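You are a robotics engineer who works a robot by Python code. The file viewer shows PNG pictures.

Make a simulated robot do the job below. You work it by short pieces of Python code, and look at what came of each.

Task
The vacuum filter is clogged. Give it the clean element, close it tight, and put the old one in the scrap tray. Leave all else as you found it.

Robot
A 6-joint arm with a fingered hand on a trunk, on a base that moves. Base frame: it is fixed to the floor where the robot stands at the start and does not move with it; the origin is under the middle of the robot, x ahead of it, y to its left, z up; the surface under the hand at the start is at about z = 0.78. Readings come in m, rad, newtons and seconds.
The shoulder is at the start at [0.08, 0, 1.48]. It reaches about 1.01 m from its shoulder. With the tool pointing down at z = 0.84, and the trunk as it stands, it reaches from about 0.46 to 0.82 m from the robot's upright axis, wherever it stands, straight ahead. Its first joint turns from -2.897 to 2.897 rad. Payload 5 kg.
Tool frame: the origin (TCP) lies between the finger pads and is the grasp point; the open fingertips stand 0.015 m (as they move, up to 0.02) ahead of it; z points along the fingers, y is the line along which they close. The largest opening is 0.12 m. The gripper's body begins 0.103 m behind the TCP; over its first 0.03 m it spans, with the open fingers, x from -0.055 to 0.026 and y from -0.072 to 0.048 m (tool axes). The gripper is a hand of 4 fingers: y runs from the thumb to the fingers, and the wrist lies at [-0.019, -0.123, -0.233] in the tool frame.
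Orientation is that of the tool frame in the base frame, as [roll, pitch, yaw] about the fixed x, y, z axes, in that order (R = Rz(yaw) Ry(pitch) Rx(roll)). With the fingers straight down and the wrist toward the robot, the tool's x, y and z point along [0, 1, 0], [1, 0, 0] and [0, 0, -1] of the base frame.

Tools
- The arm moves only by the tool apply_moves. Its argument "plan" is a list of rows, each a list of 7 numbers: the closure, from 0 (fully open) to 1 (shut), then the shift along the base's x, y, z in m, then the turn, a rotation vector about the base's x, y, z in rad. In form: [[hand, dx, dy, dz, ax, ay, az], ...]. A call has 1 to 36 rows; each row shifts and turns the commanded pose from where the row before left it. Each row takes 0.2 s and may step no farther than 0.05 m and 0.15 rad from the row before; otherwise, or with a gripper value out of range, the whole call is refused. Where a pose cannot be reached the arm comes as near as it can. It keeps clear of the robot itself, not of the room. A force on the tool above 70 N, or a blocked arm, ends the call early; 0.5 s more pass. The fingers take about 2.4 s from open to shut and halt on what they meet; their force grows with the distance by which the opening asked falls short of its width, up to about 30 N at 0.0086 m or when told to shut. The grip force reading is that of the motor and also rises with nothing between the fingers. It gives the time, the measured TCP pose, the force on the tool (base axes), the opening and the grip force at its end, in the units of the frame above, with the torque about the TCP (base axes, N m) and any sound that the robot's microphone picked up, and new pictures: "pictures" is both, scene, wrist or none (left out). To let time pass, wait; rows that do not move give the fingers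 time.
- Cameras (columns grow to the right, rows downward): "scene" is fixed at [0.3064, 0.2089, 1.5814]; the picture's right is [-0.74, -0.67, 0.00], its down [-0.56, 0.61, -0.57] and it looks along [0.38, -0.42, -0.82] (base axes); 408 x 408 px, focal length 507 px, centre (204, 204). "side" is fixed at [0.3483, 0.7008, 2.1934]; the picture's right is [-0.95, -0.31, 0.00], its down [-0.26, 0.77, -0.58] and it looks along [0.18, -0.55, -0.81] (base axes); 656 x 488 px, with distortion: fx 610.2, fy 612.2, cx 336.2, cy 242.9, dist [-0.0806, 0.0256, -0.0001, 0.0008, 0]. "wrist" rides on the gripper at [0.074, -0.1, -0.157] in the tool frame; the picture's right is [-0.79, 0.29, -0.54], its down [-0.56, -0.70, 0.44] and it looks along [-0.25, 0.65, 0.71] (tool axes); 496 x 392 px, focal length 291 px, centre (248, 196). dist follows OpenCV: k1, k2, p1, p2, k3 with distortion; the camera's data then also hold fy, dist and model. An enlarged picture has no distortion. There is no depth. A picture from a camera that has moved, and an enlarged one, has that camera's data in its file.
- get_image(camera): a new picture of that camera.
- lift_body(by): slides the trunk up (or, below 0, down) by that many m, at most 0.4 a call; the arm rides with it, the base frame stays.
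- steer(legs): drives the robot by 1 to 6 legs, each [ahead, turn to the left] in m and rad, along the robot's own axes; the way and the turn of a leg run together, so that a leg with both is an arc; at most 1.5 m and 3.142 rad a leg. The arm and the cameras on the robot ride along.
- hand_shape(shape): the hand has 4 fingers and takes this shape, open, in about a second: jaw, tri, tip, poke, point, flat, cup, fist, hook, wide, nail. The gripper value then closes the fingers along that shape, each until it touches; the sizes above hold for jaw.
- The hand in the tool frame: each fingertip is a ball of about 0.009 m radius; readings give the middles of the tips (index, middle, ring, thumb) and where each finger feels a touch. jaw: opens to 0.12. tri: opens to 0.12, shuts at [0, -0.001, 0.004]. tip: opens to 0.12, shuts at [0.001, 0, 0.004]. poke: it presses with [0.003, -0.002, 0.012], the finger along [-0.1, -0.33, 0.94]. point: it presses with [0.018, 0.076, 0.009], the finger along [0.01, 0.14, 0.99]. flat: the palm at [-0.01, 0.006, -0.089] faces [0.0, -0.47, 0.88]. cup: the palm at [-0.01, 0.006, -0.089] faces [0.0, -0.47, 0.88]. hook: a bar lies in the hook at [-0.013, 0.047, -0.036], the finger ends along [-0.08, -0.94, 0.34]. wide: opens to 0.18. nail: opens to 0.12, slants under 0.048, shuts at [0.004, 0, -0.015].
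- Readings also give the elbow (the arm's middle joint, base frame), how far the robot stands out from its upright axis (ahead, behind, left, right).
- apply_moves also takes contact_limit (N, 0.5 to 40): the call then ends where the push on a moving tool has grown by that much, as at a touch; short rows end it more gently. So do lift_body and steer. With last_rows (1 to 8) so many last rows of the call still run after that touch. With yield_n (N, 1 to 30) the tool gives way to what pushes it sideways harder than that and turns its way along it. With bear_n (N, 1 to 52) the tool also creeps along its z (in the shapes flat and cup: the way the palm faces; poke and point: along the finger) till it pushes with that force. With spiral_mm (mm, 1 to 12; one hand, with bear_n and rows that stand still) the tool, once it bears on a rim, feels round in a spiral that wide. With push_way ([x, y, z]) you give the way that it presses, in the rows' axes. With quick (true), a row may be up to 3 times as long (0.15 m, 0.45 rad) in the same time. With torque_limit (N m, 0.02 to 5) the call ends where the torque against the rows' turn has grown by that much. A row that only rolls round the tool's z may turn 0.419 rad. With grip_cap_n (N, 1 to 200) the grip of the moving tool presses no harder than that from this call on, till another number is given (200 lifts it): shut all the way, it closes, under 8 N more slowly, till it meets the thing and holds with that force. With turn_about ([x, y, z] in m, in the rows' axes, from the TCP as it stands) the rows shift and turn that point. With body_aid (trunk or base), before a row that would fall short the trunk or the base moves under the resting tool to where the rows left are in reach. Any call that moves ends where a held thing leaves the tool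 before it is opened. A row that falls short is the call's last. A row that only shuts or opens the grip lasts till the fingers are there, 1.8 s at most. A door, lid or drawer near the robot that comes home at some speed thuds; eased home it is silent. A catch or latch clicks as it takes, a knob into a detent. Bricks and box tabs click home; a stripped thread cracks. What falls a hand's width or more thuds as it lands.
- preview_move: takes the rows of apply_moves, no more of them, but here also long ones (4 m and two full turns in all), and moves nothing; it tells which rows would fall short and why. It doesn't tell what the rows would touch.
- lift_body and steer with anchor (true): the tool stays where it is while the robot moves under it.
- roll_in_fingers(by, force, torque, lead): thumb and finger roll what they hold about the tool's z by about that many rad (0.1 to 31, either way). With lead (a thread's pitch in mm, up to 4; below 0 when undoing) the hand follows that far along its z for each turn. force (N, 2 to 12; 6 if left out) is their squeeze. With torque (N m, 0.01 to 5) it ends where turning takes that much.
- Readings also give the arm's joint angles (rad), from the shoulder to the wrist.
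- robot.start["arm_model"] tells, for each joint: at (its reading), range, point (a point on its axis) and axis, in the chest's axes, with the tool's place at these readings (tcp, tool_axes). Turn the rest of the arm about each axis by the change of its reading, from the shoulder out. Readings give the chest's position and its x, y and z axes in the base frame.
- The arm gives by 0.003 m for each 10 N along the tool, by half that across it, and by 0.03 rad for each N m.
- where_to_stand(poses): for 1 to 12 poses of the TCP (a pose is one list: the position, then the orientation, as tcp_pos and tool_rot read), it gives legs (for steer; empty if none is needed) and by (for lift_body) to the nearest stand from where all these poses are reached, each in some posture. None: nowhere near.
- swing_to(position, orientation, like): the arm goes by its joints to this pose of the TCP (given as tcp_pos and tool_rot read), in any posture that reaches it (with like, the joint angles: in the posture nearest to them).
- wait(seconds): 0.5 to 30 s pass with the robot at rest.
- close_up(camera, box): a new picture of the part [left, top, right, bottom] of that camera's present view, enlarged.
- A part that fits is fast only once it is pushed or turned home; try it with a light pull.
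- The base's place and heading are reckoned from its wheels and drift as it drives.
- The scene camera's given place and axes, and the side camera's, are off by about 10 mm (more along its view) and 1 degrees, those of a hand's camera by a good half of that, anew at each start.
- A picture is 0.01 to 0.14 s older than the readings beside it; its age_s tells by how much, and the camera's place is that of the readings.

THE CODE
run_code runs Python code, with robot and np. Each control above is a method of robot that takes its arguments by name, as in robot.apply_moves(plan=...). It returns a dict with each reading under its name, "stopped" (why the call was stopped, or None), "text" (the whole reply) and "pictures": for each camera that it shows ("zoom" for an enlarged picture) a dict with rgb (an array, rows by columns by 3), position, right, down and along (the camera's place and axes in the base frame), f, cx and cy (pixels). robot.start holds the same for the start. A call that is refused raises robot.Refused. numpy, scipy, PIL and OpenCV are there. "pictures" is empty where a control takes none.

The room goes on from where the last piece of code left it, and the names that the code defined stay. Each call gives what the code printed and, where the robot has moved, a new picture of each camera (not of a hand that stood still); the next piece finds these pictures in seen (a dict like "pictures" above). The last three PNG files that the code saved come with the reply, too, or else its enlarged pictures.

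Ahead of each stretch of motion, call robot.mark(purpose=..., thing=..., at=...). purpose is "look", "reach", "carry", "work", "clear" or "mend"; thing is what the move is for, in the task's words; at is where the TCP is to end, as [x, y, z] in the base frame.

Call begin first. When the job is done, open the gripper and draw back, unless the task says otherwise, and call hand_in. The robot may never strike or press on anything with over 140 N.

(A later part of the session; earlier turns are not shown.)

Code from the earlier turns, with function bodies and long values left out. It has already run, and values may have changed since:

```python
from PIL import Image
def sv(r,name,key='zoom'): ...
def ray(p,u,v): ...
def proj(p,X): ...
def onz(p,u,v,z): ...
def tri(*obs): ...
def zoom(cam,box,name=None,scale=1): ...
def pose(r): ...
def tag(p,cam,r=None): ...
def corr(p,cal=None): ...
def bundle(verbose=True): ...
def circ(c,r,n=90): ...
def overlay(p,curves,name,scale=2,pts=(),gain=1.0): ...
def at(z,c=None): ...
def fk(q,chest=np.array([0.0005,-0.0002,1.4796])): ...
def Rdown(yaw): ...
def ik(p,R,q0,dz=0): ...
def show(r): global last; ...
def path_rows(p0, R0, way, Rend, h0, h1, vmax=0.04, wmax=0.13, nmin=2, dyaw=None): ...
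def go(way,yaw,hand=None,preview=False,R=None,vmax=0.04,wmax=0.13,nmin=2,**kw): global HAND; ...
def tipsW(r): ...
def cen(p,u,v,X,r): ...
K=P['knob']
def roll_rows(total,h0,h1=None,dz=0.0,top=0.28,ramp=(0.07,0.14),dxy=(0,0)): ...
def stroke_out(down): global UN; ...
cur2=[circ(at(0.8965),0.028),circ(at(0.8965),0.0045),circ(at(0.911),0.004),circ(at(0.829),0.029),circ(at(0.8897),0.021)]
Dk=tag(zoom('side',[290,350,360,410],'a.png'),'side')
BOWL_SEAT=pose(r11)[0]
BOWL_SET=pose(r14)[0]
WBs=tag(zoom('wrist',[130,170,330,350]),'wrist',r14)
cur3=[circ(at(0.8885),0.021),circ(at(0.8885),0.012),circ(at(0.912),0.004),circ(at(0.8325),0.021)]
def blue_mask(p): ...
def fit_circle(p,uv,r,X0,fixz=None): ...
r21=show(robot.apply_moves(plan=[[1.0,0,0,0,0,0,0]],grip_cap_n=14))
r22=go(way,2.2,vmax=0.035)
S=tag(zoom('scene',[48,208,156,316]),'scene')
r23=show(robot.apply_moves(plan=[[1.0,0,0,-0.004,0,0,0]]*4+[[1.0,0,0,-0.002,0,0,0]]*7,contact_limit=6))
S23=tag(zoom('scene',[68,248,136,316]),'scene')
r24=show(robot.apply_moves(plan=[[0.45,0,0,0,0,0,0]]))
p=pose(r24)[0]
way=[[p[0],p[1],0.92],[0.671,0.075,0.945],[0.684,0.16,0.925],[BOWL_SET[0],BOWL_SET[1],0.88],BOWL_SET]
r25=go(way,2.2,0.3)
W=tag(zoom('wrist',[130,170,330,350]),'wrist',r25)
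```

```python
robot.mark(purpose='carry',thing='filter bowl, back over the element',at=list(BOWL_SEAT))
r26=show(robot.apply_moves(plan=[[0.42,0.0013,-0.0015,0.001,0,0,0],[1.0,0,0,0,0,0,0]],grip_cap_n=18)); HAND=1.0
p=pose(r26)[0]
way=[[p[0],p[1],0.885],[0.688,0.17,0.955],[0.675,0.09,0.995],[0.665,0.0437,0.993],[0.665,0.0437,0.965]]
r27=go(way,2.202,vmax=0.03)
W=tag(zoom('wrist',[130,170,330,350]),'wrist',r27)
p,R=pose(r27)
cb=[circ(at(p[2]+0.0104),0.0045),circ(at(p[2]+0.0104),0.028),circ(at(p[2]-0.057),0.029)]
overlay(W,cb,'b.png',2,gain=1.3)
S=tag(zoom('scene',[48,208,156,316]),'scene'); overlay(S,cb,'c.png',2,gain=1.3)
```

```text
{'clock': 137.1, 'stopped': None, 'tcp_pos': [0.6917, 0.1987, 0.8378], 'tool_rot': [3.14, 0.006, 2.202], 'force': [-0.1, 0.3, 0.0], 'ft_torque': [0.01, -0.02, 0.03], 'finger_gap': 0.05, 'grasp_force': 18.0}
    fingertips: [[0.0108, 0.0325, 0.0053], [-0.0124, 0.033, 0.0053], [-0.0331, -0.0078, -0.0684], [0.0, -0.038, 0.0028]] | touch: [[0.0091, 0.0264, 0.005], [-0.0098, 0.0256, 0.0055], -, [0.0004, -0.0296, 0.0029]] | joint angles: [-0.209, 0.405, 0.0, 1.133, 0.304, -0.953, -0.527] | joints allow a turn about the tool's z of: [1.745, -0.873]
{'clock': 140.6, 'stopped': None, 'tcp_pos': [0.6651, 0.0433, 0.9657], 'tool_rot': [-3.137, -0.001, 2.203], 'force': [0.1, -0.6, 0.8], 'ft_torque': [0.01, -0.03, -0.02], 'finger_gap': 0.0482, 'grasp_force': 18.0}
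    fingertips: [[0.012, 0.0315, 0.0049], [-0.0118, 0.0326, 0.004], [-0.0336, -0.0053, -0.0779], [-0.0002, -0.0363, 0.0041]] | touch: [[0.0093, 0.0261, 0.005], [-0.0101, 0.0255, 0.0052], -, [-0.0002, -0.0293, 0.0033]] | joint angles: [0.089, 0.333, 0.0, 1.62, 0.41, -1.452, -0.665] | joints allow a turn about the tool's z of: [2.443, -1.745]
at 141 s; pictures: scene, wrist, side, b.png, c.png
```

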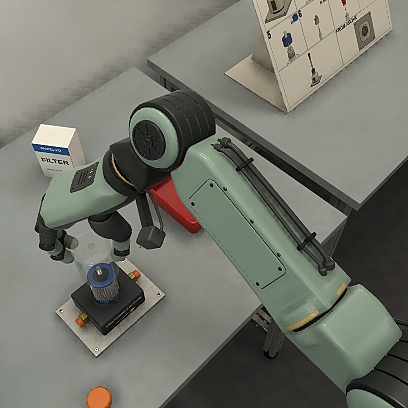

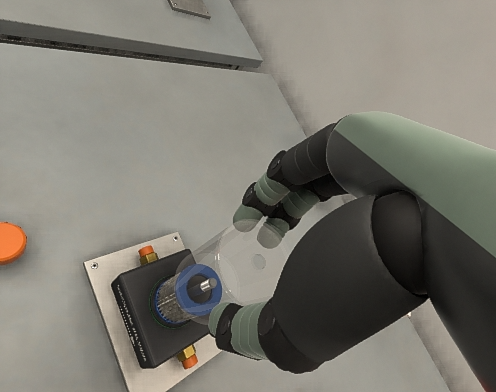

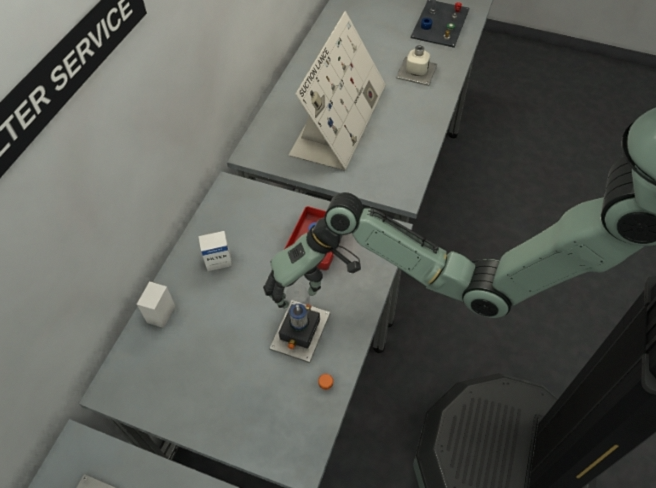

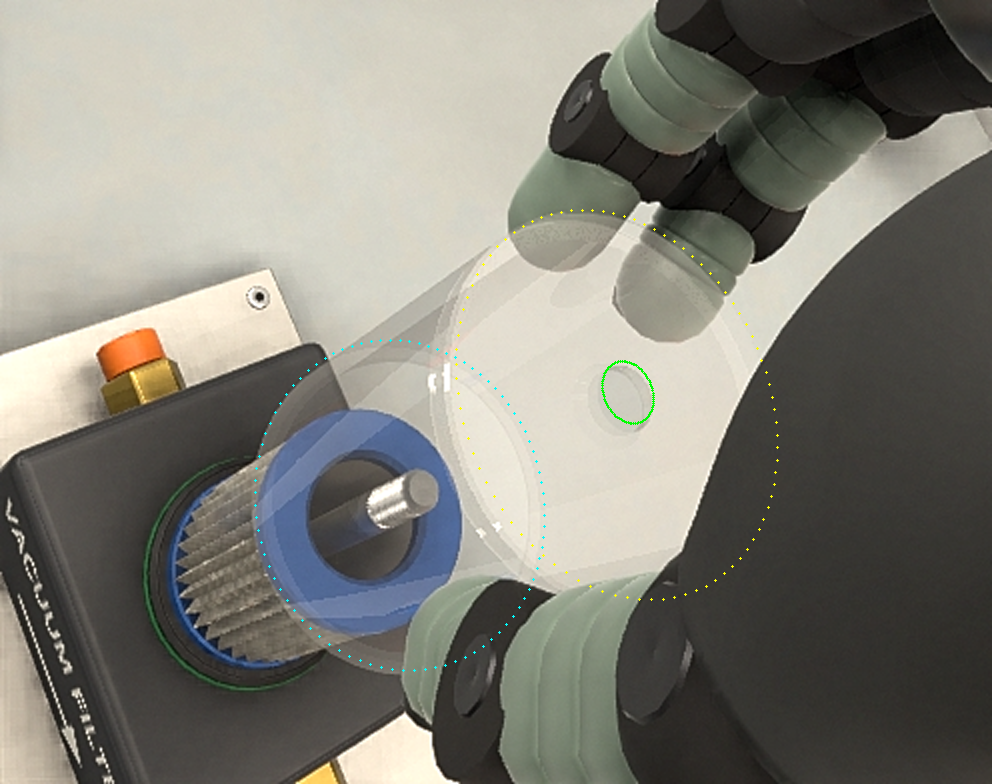

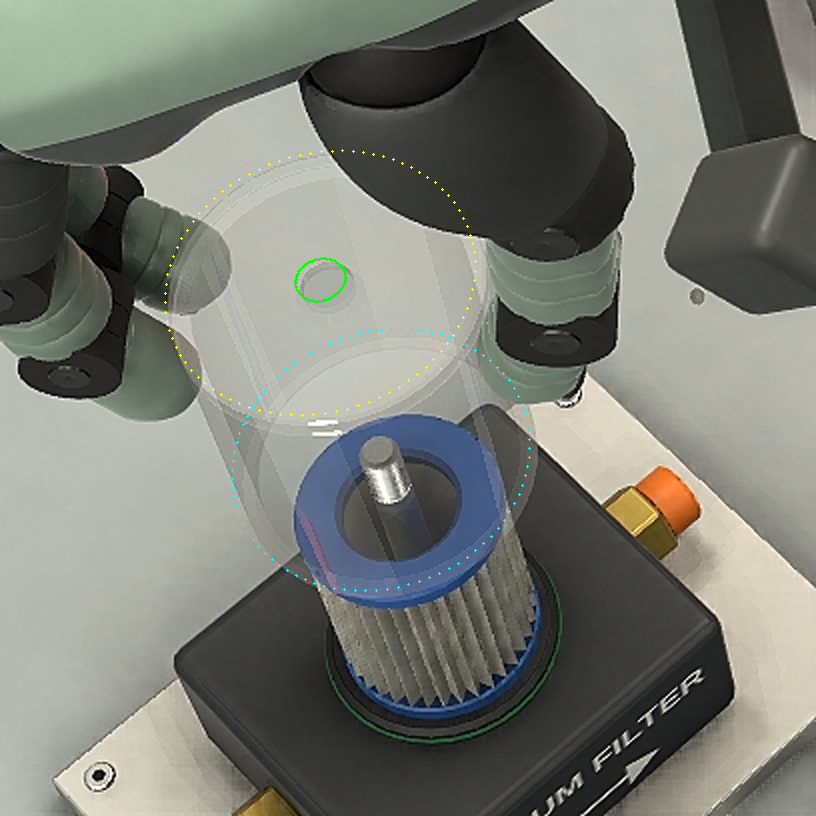

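```python
r28=go([[0.6653,0.0437,0.911]],2.202,vmax=0.015)
p,R=pose(r28)
cb=[circ(at(p[2]+0.0104),0.0045),circ(at(p[2]+0.0104),0.028),circ(at(p[2]-0.057),0.029),circ(at(0.912),0.003)]
W=tag(zoom('wrist',[205,215,300,290]),'wrist',r28); overlay(W,cb,'b.png',2,gain=1.3)
S=tag(zoom('scene',[68,248,136,316]),'scene'); overlay(S,cb,'c.png',2,gain=1.3)
```

```text
{'clock': 141.9, 'stopped': None, 'tcp_pos': [0.6657, 0.0426, 0.9119], 'tool_rot': [3.136, -0.003, 2.204], 'force': [-0.1, -0.3, -0.8], 'ft_torque': [0.0, -0.02, 0.02], 'finger_gap': 0.0482, 'grasp_force': 18.3}
    fingertips: [[0.012, 0.0315, 0.0049], [-0.011, 0.0321, 0.0041], [-0.0336, -0.0053, -0.0779], [-0.0002, -0.0363, 0.0041]] | touch: [[0.0096, 0.0261, 0.0041], [-0.0103, 0.0259, 0.0045], -, [0.0004, -0.0286, 0.0041]] | joint angles: [0.091, 0.305, 0.0, 1.501, 0.429, -1.312, -0.728] | joints allow a turn about the tool's z of: [2.967, -1.571]
at 142 s; pictures: scene, wrist, side, b.png, c.png
```

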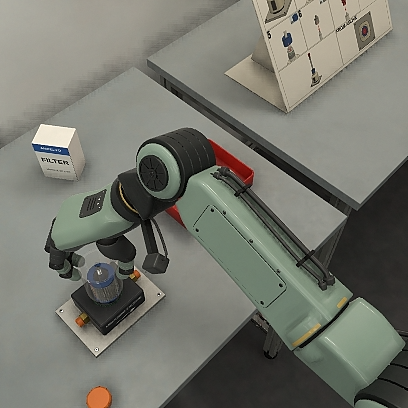

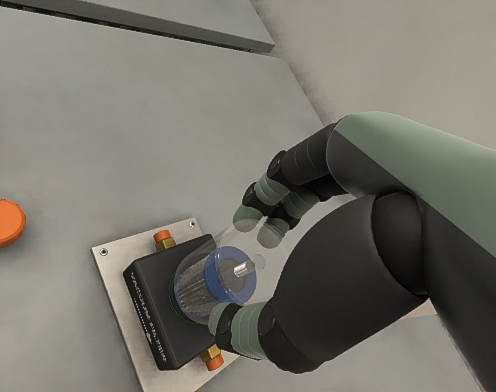

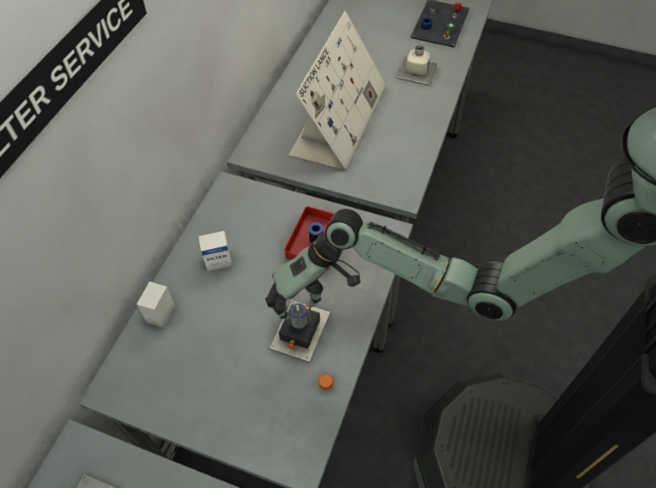

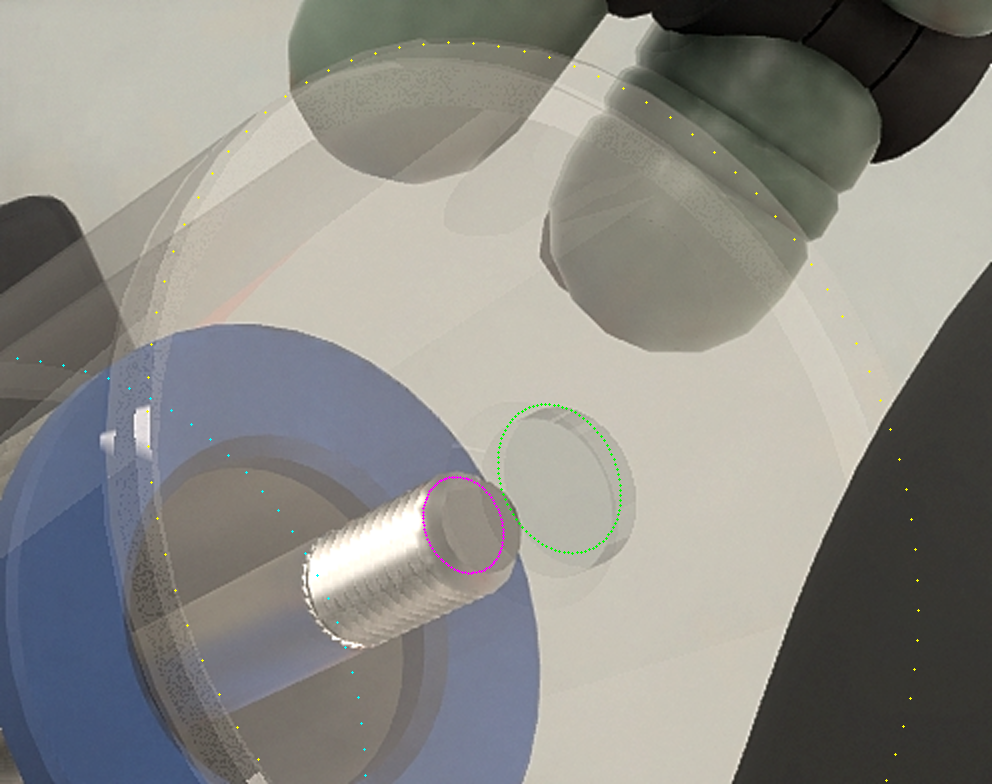

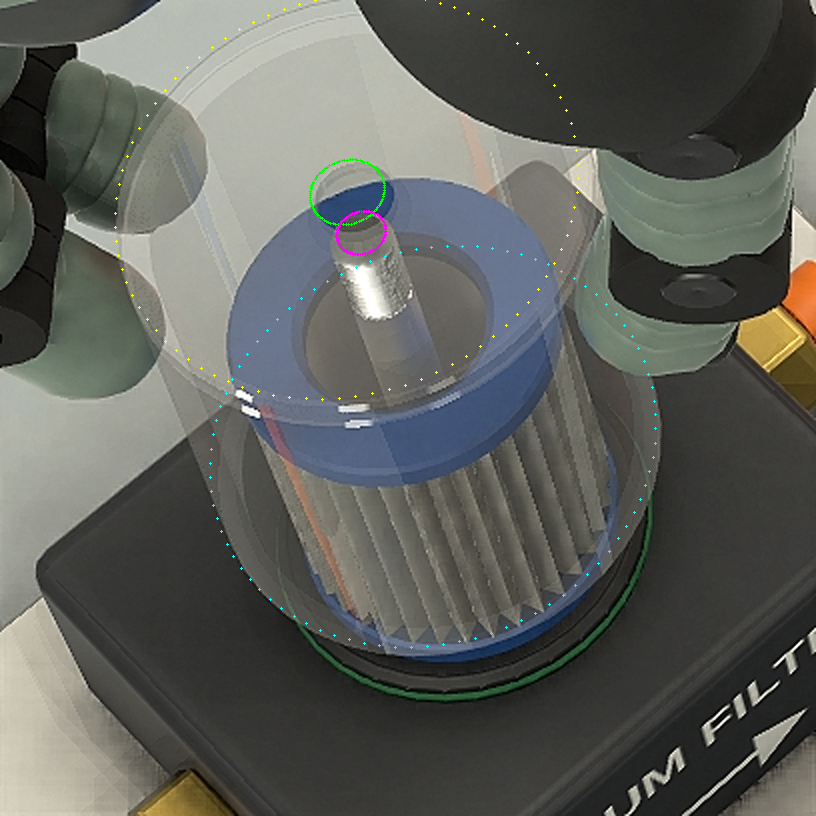

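```python
r29=show(robot.apply_moves(plan=[[1.0,0,0.0003,-0.004,0,0,0]]+[[1.0,0,0,-0.004,0,0,0]]*4+[[1.0,0,0,-0.002,0,0,0]]*6,contact_limit=8))
W=tag(zoom('wrist',[130,170,330,350]),'wrist',r29); overlay(W,cur2,'b.png',2,gain=1.3)
S=tag(zoom('scene',[68,248,136,316]),'scene'); overlay(S,cur2,'c.png',3,gain=1.3)
```

```text
{'clock': 144.8, 'stopped': "stopped in row 11: the force on the tool changed by as much as was asked; the commanded pose now lies on the row's line, as far along as the tool got", 'tcp_pos': [0.6654, 0.0433, 0.8844], 'tool_rot': [3.138, -0.003, 2.204], 'force': [1.9, -0.1, 1.3], 'ft_torque': [-0.03, 0.04, -0.01], 'finger_gap': 0.048, 'grasp_force': 18.2}
    fingertips: [[0.012, 0.0315, 0.0049], [-0.0111, 0.0334, 0.0052], [-0.0336, -0.0053, -0.0779], [-0.0002, -0.0363, 0.0041]] | touch: [[0.0092, 0.0264, 0.0046], [-0.0101, 0.0271, 0.0054], -, [-0.0005, -0.0287, 0.0039]] | joint angles: [0.091, 0.302, 0.0, 1.424, 0.438, -1.243, -0.761] | joints allow a turn about the tool's z of: [2.793, -1.222] | stopped in row 11: the force on the tool changed by as much as was asked; the commanded pose now lies on the row's line, as far along as the tool got
at 145 s; pictures: scene, wrist, side, b.png, c.png
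```

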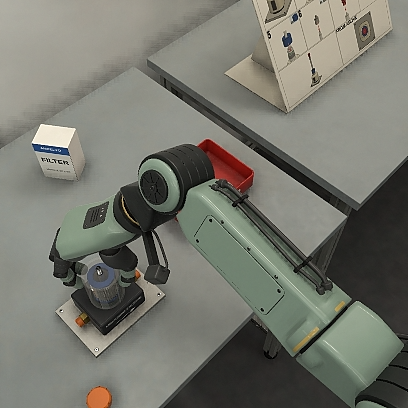

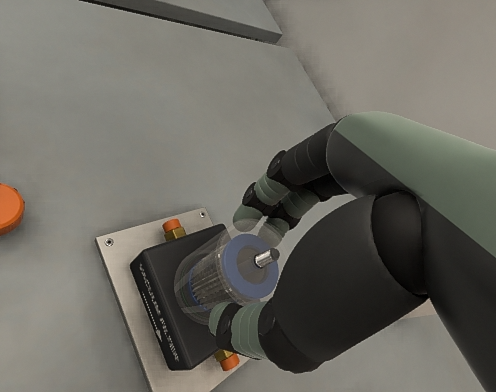

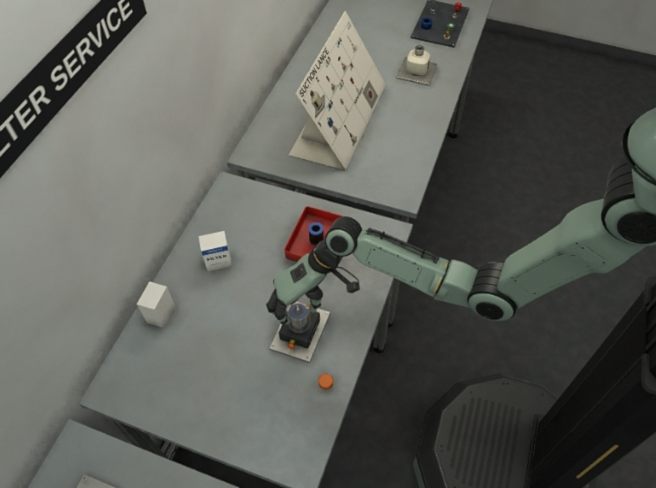

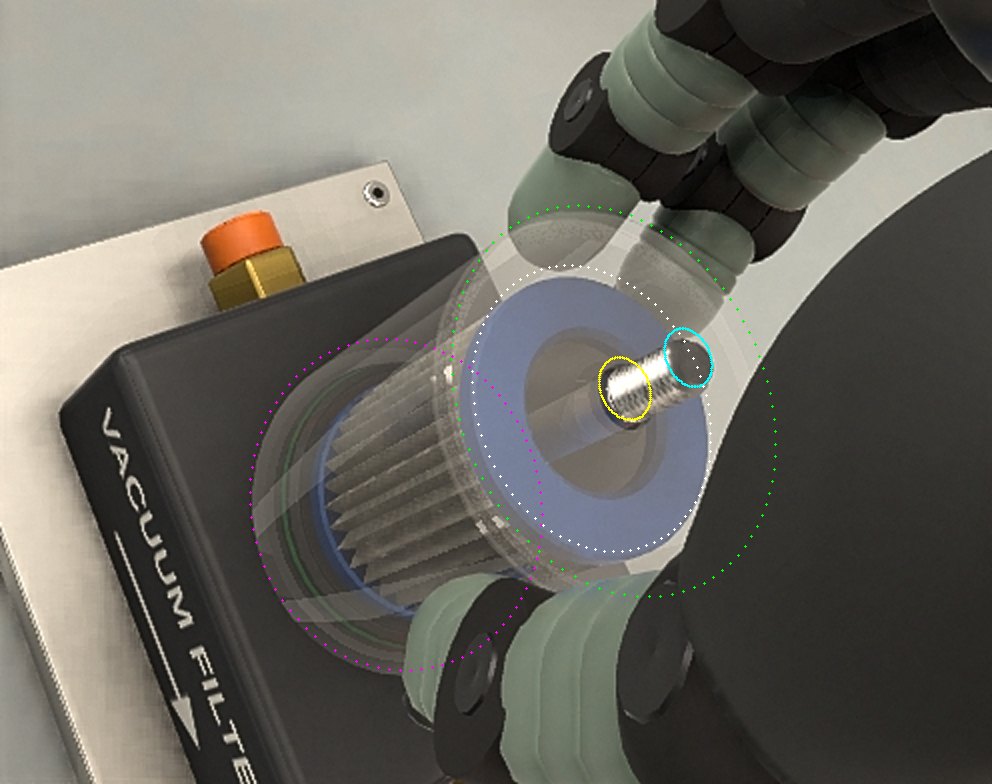

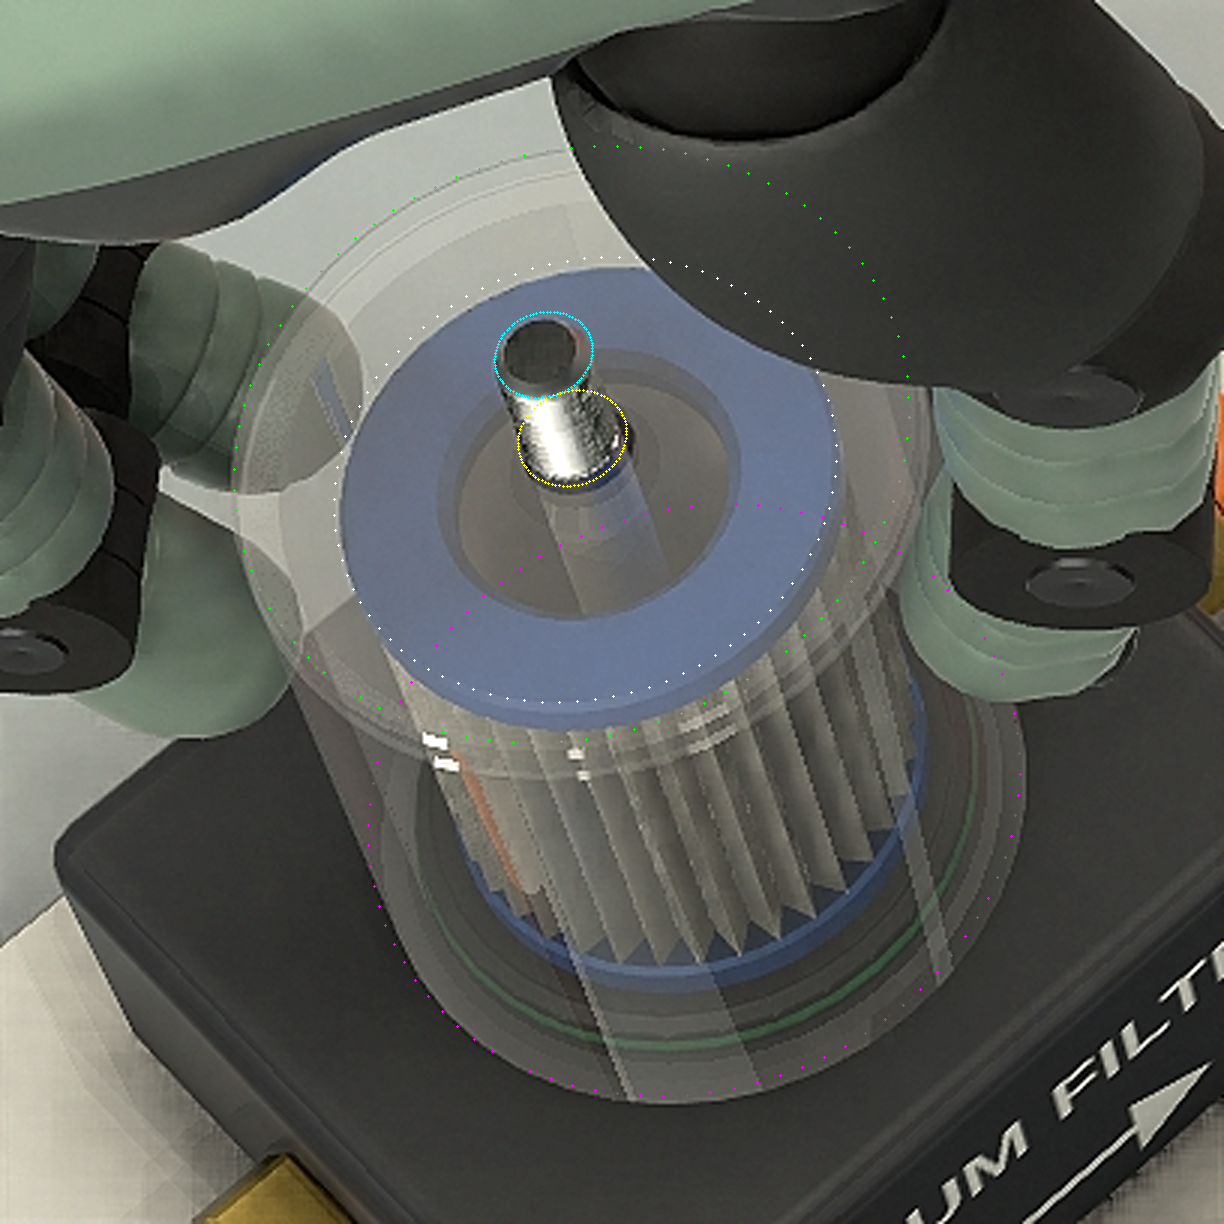

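```python
print(onz(corr(Dk),335,245,0.8025))
robot.mark(purpose='clear',thing='filter bowl',at=[0.665,0.043,0.93])
r30=show(robot.apply_moves(plan=[[0.36,0,0,0,0,0,0]])); HAND=0.36
KP=np.array([0.5605,0.1605,0.7995])
robot.mark(purpose='reach',thing='knob nut',at=list(KP))
p=pose(r30)[0]
way=[[p[0],p[1],0.92],[0.645,0.066,0.945],[0.585,0.135,0.915],[KP[0],KP[1],0.85],KP]
r31=go(way,2.207,0.5)
W=tag(zoom('wrist',[150,210,290,330]),'wrist',r31)
p=pose(r31)[0]
overlay(W,[circ([p[0],p[1],0.8025],0.016),circ([p[0],p[1],0.7885],0.018)],'b.png',2,gain=1.3)
```

```text
[0.5564 0.158  0.8025]
{'clock': 146.2, 'stopped': None, 'tcp_pos': [0.6652, 0.0443, 0.8851], 'tool_rot': [3.136, -0.003, 2.204], 'force': [0.5, 0.0, 0.2], 'ft_torque': [0.01, 0.0, -0.05], 'finger_gap': 0.0769, 'grasp_force': 0.0}
    mean force: [0.43, 0.11, 1.03] | fingertips: [[0.0109, 0.0473, 0.0062], [-0.0115, 0.0472, 0.0049], [-0.0337, -0.0078, -0.0657], [0.0003, -0.0491, 0.0039]] | joint angles: [0.091, 0.302, 0.0, 1.424, 0.44, -1.241, -0.763] | joints allow a turn about the tool's z of: [2.793, -1.222]
{'clock': 148.7, 'stopped': None, 'tcp_pos': [0.5605, 0.1614, 0.7984], 'tool_rot': [3.141, 0.0, 2.202], 'force': [0.0, -0.8, 0.3], 'ft_torque': [-0.01, 0.0, -0.02], 'finger_gap': 0.0597, 'grasp_force': 0.1}
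    fingertips: [[0.0101, 0.039, 0.005], [-0.0122, 0.0391, 0.0051], [-0.0329, -0.0086, -0.0655], [-0.0003, -0.04, 0.0034]] | joint angles: [-0.183, 0.052, 0.0, 1.503, 0.319, -0.983, -0.548] | joints allow a turn about the tool's z of: [2.793, -1.92]
at 149 s; pictures: scene, wrist, side, b.png
```

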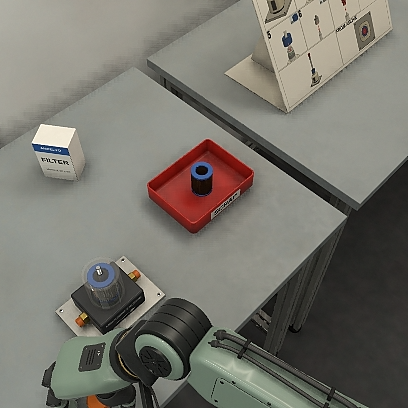

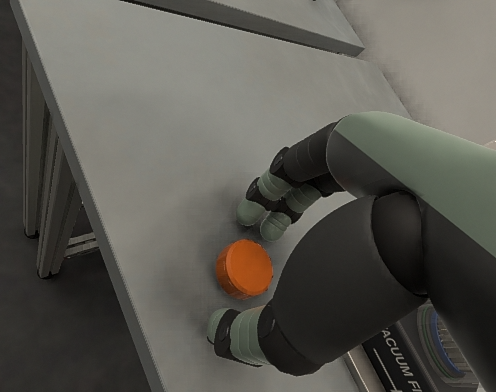

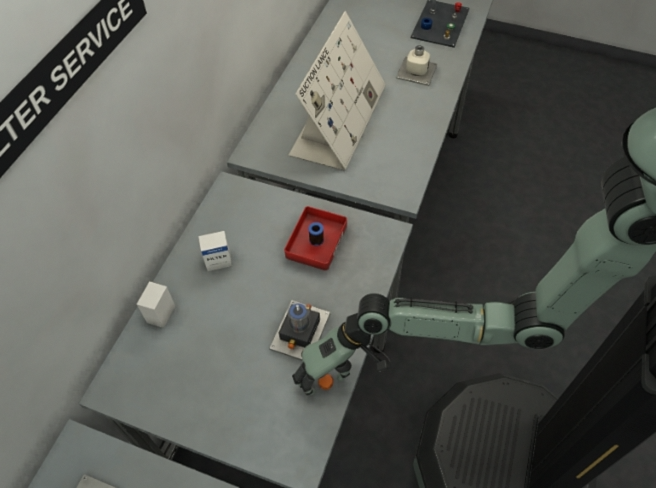

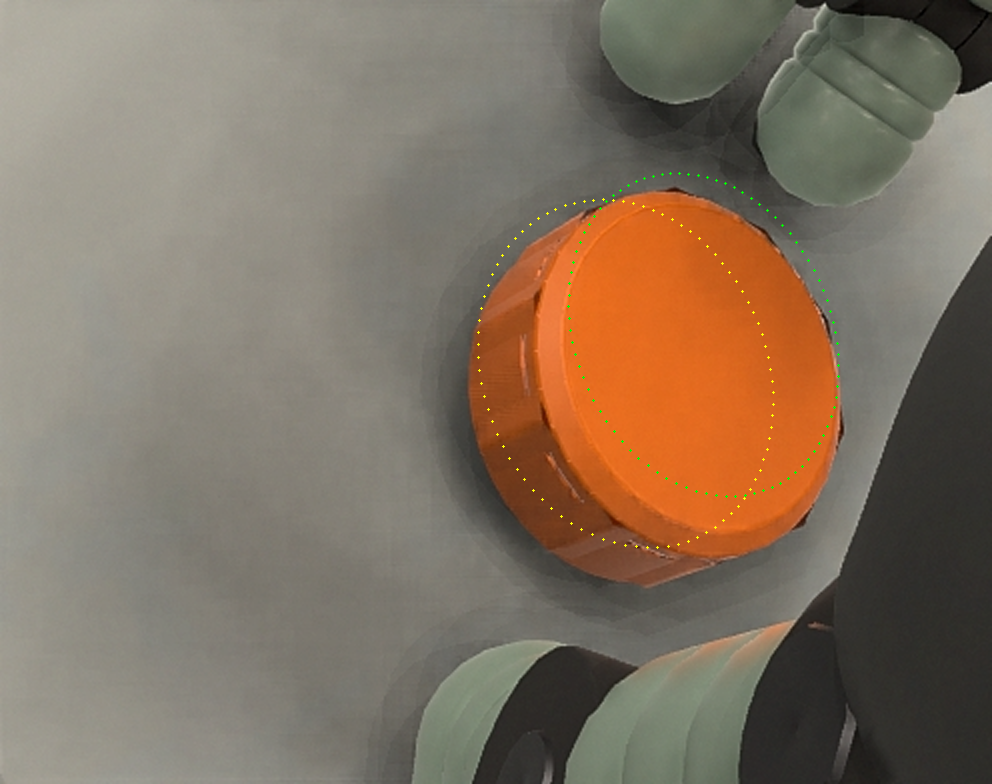

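```python
c=cen(W,(563+838)/4,(205+534)/4,np.array([p[0],p[1],0.8025]),0.016)
Kt=onz(corr(W),c[1],c[2],0.8025); d=Kt-p; print(Kt,d, pose(r31)[1].T@d)
robot.mark(purpose='carry',thing='knob nut, back onto the stud',at=[0.666,0.0425,0.921])
r32=show(robot.apply_moves(plan=[[0.58,float(d[0]*0.85),float(d[1]*0.85),0.0005,0,0,0],[1.0,0,0,0,0,0,0]],grip_cap_n=20)); HAND=1.0
p=pose(r32)[0]
way=[[p[0],p[1],0.85],[0.585,0.135,0.925],[0.645,0.066,0.955],[0.666,0.0425,0.95],[0.666,0.0425,0.936]]
r33=go(way,3.45,vmax=0.03)
p,R=pose(r33)
ck=[circ(at(p[2]+0.004),0.016),circ(at(p[2]-0.0105),0.018),circ(at(0.912),0.003),circ(at(0.8965),0.0045)]
W=tag(zoom('wrist',[150,210,290,330]),'wrist',r33); overlay(W,ck,'b.png',2,gain=1.3)
S=tag(zoom('scene',[64,238,132,306]),'scene'); overlay(S,ck,'c.png',2,gain=1.3)
```

```text
[0.5582 0.1586 0.8025] [-0.0023 -0.0028  0.0041] [-0.0009 -0.0035 -0.0041]
{'clock': 150.7, 'stopped': None, 'tcp_pos': [0.559, 0.1583, 0.7984], 'tool_rot': [3.141, 0.0, 2.202], 'force': [0.0, 0.2, 0.1], 'ft_torque': [-0.04, 0.0, 0.0], 'finger_gap': 0.0283, 'grasp_force': 20.0}
    fingertips: [[0.0108, 0.0224, 0.0043], [-0.0107, 0.0213, 0.0042], [-0.0327, -0.0079, -0.0712], [-0.0005, -0.0235, 0.0022]] | touch: [[0.0097, 0.0164, 0.0038], [-0.008, 0.0169, 0.0044], -, [-0.0007, -0.0176, 0.0031]] | joint angles: [-0.178, 0.045, 0.0, 1.513, 0.321, -0.988, -0.552] | joints allow a turn about the tool's z of: [2.793, -1.92]
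{'clock': 153.8, 'stopped': None, 'tcp_pos': [0.6649, 0.0431, 0.9367], 'tool_rot': [3.139, -0.004, -2.829], 'force': [0.1, 0.3, -0.1], 'ft_torque': [0.0, 0.0, -0.01], 'finger_gap': 0.0277, 'grasp_force': 20.1}
    fingertips: [[0.0108, 0.0224, 0.0043], [-0.0107, 0.0213, 0.0042], [-0.034, -0.0054, -0.0776], [-0.0005, -0.0235, 0.0022]] | touch: [[0.0084, 0.016, 0.0048], [-0.0085, 0.0162, 0.0039], -, [0.0007, -0.0175, 0.0031]] | joint angles: [0.106, 0.75, 0.0, 0.82, 0.606, -1.822, -1.909] | joints allow a turn about the tool's z of: [4.363, -0.349]
at 154 s; pictures: scene, wrist, side, b.png, c.png
```

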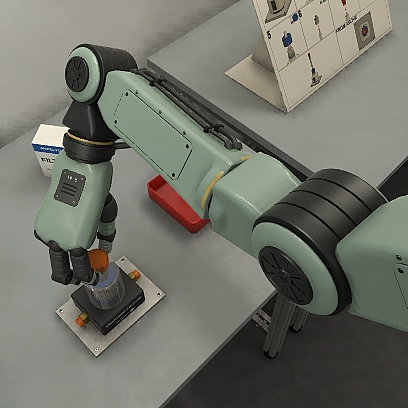

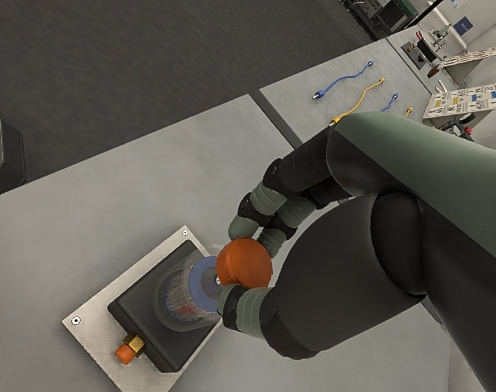

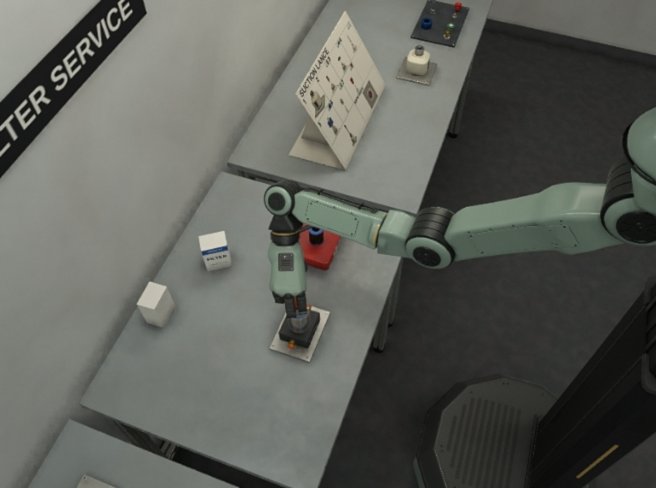

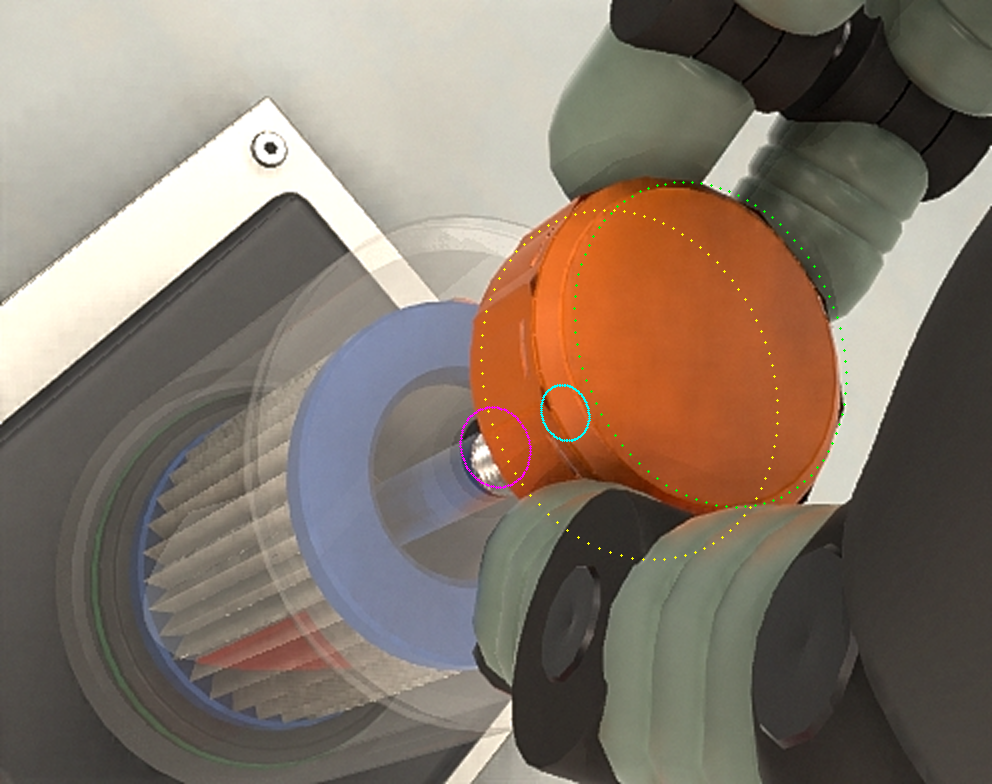

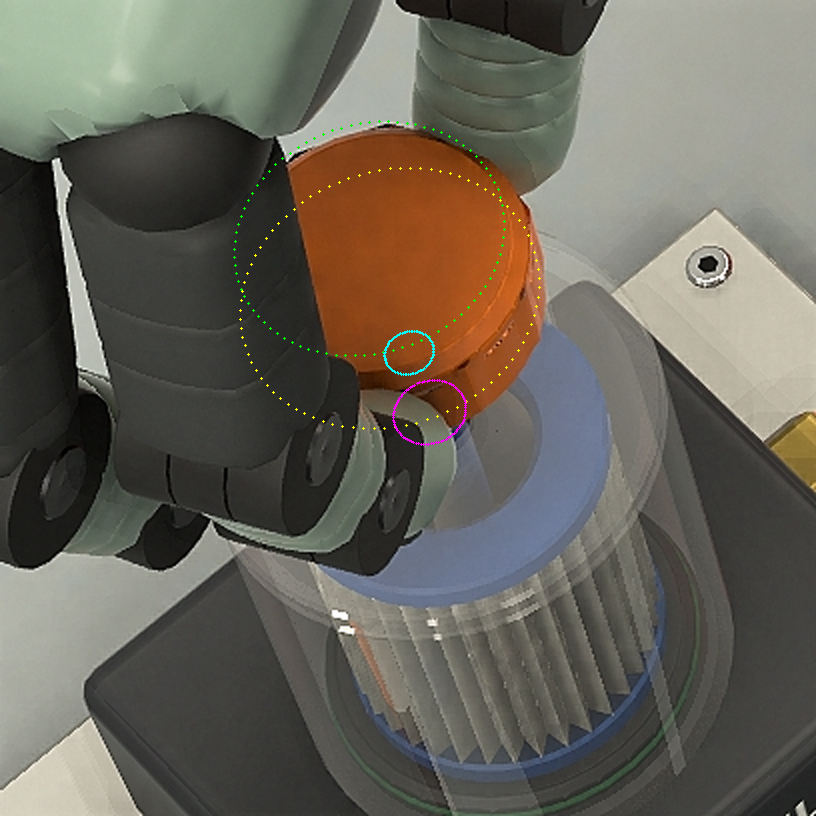

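```python
X0=np.array(at(p[2]+0.004))
us=proj(corr(S),X0)+[4,4.5]; uw=proj(corr(W),X0)+[-6.5,-0.5]
X,e=tri((corr(S),*us),(corr(W),*uw)); print(X,X-X0,e)
overlay(S,[circ(X,0.016),circ(X-[0,0,0.0145],0.018)],'c.png',3,gain=1.5)
overlay(W,[circ(X,0.016),circ(X-[0,0,0.0145],0.018)],'b.png',2,gain=1.5)
```

```text
[0.6641 0.0423 0.9394] [-0.0008 -0.0002 -0.0013] [0.0001, 0.0001]
at 154 s; pictures: c.png, b.png
```

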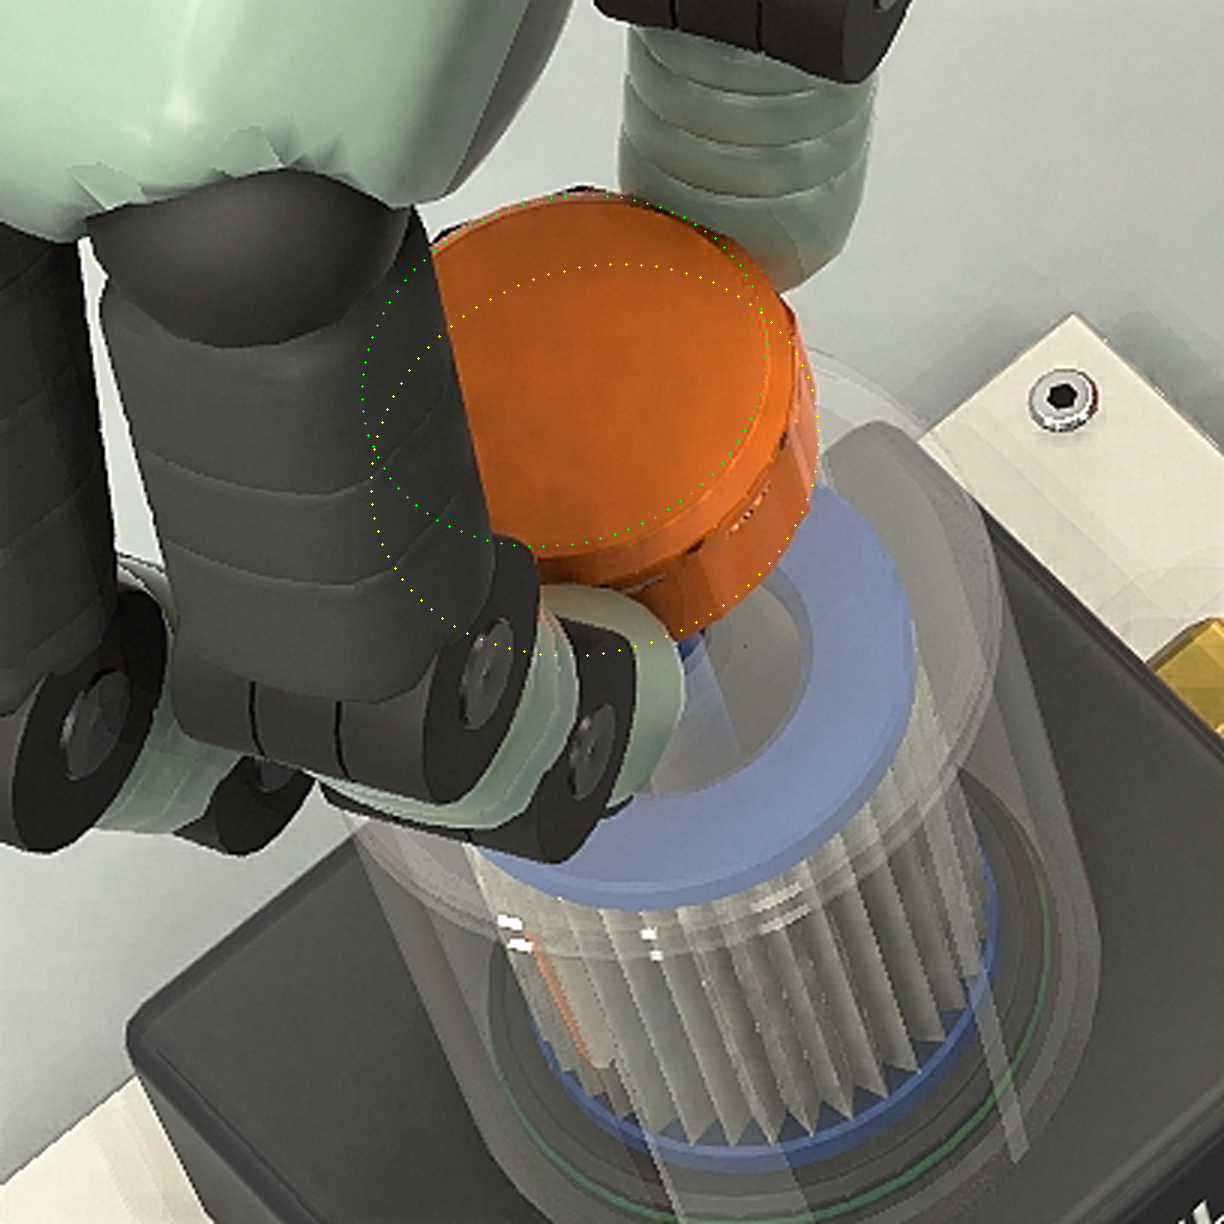

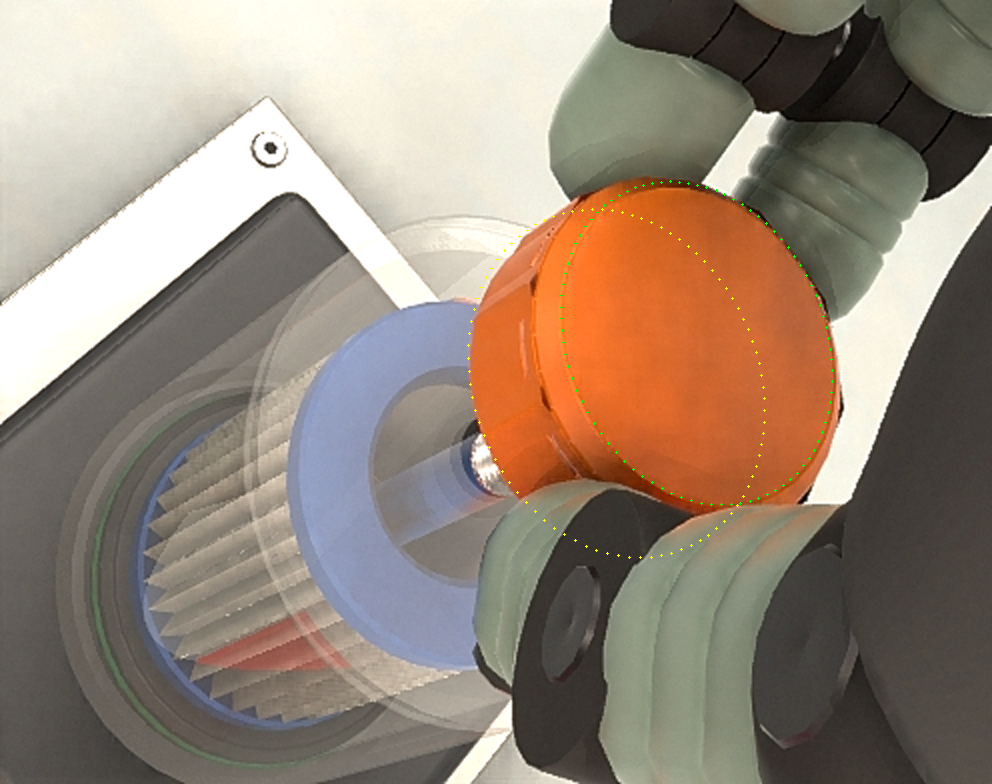

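```python
rows=[[1.0,0.0011,0,-0.003,0,0,0]]+[[1.0,0,0,-0.002,0,0,0]]*9
r34=show(robot.apply_moves(plan=rows,contact_limit=4))
S=tag(zoom('scene',[68,248,136,316]),'scene'); overlay(S,[circ(K+[0,0,0.005],0.016),circ(K+[0,0,0.005-0.0145],0.018)],'c.png',3,gain=1.5)
W=tag(zoom('wrist',[150,210,290,330]),'wrist',r34); overlay(W,[circ(K+[0,0,0.005],0.016),circ(K+[0,0,0.005-0.0145],0.018)],'b.png',2,gain=1.3)
```

```text
{'clock': 156.4, 'stopped': "stopped in row 10: the force on the tool changed by as much as was asked; the commanded pose now lies on the row's line, as far along as the tool got", 'tcp_pos': [0.6664, 0.0421, 0.9198], 'tool_rot': [3.139, -0.003, -2.829], 'force': [1.5, 1.5, 1.0], 'ft_torque': [0.04, 0.0, 0.01], 'finger_gap': 0.0276, 'grasp_force': 20.0}
    fingertips: [[0.0114, 0.0209, 0.0048], [-0.0107, 0.0213, 0.0042], [-0.034, -0.0054, -0.0776], [-0.0005, -0.0235, 0.0022]] | touch: [[0.0089, 0.016, 0.0048], [-0.0082, 0.0168, 0.0046], -, [-0.0004, -0.0175, 0.0027]] | joint angles: [0.108, 0.768, 0.0, 0.737, 0.599, -1.766, -1.948] | joints allow a turn about the tool's z of: [4.189, -0.175] | stopped in row 10: the force on the tool changed by as much as was asked; the commanded pose now lies on the row's line, as far along as the tool got
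at 156 s; pictures: scene, wrist, side, c.png, b.png
```

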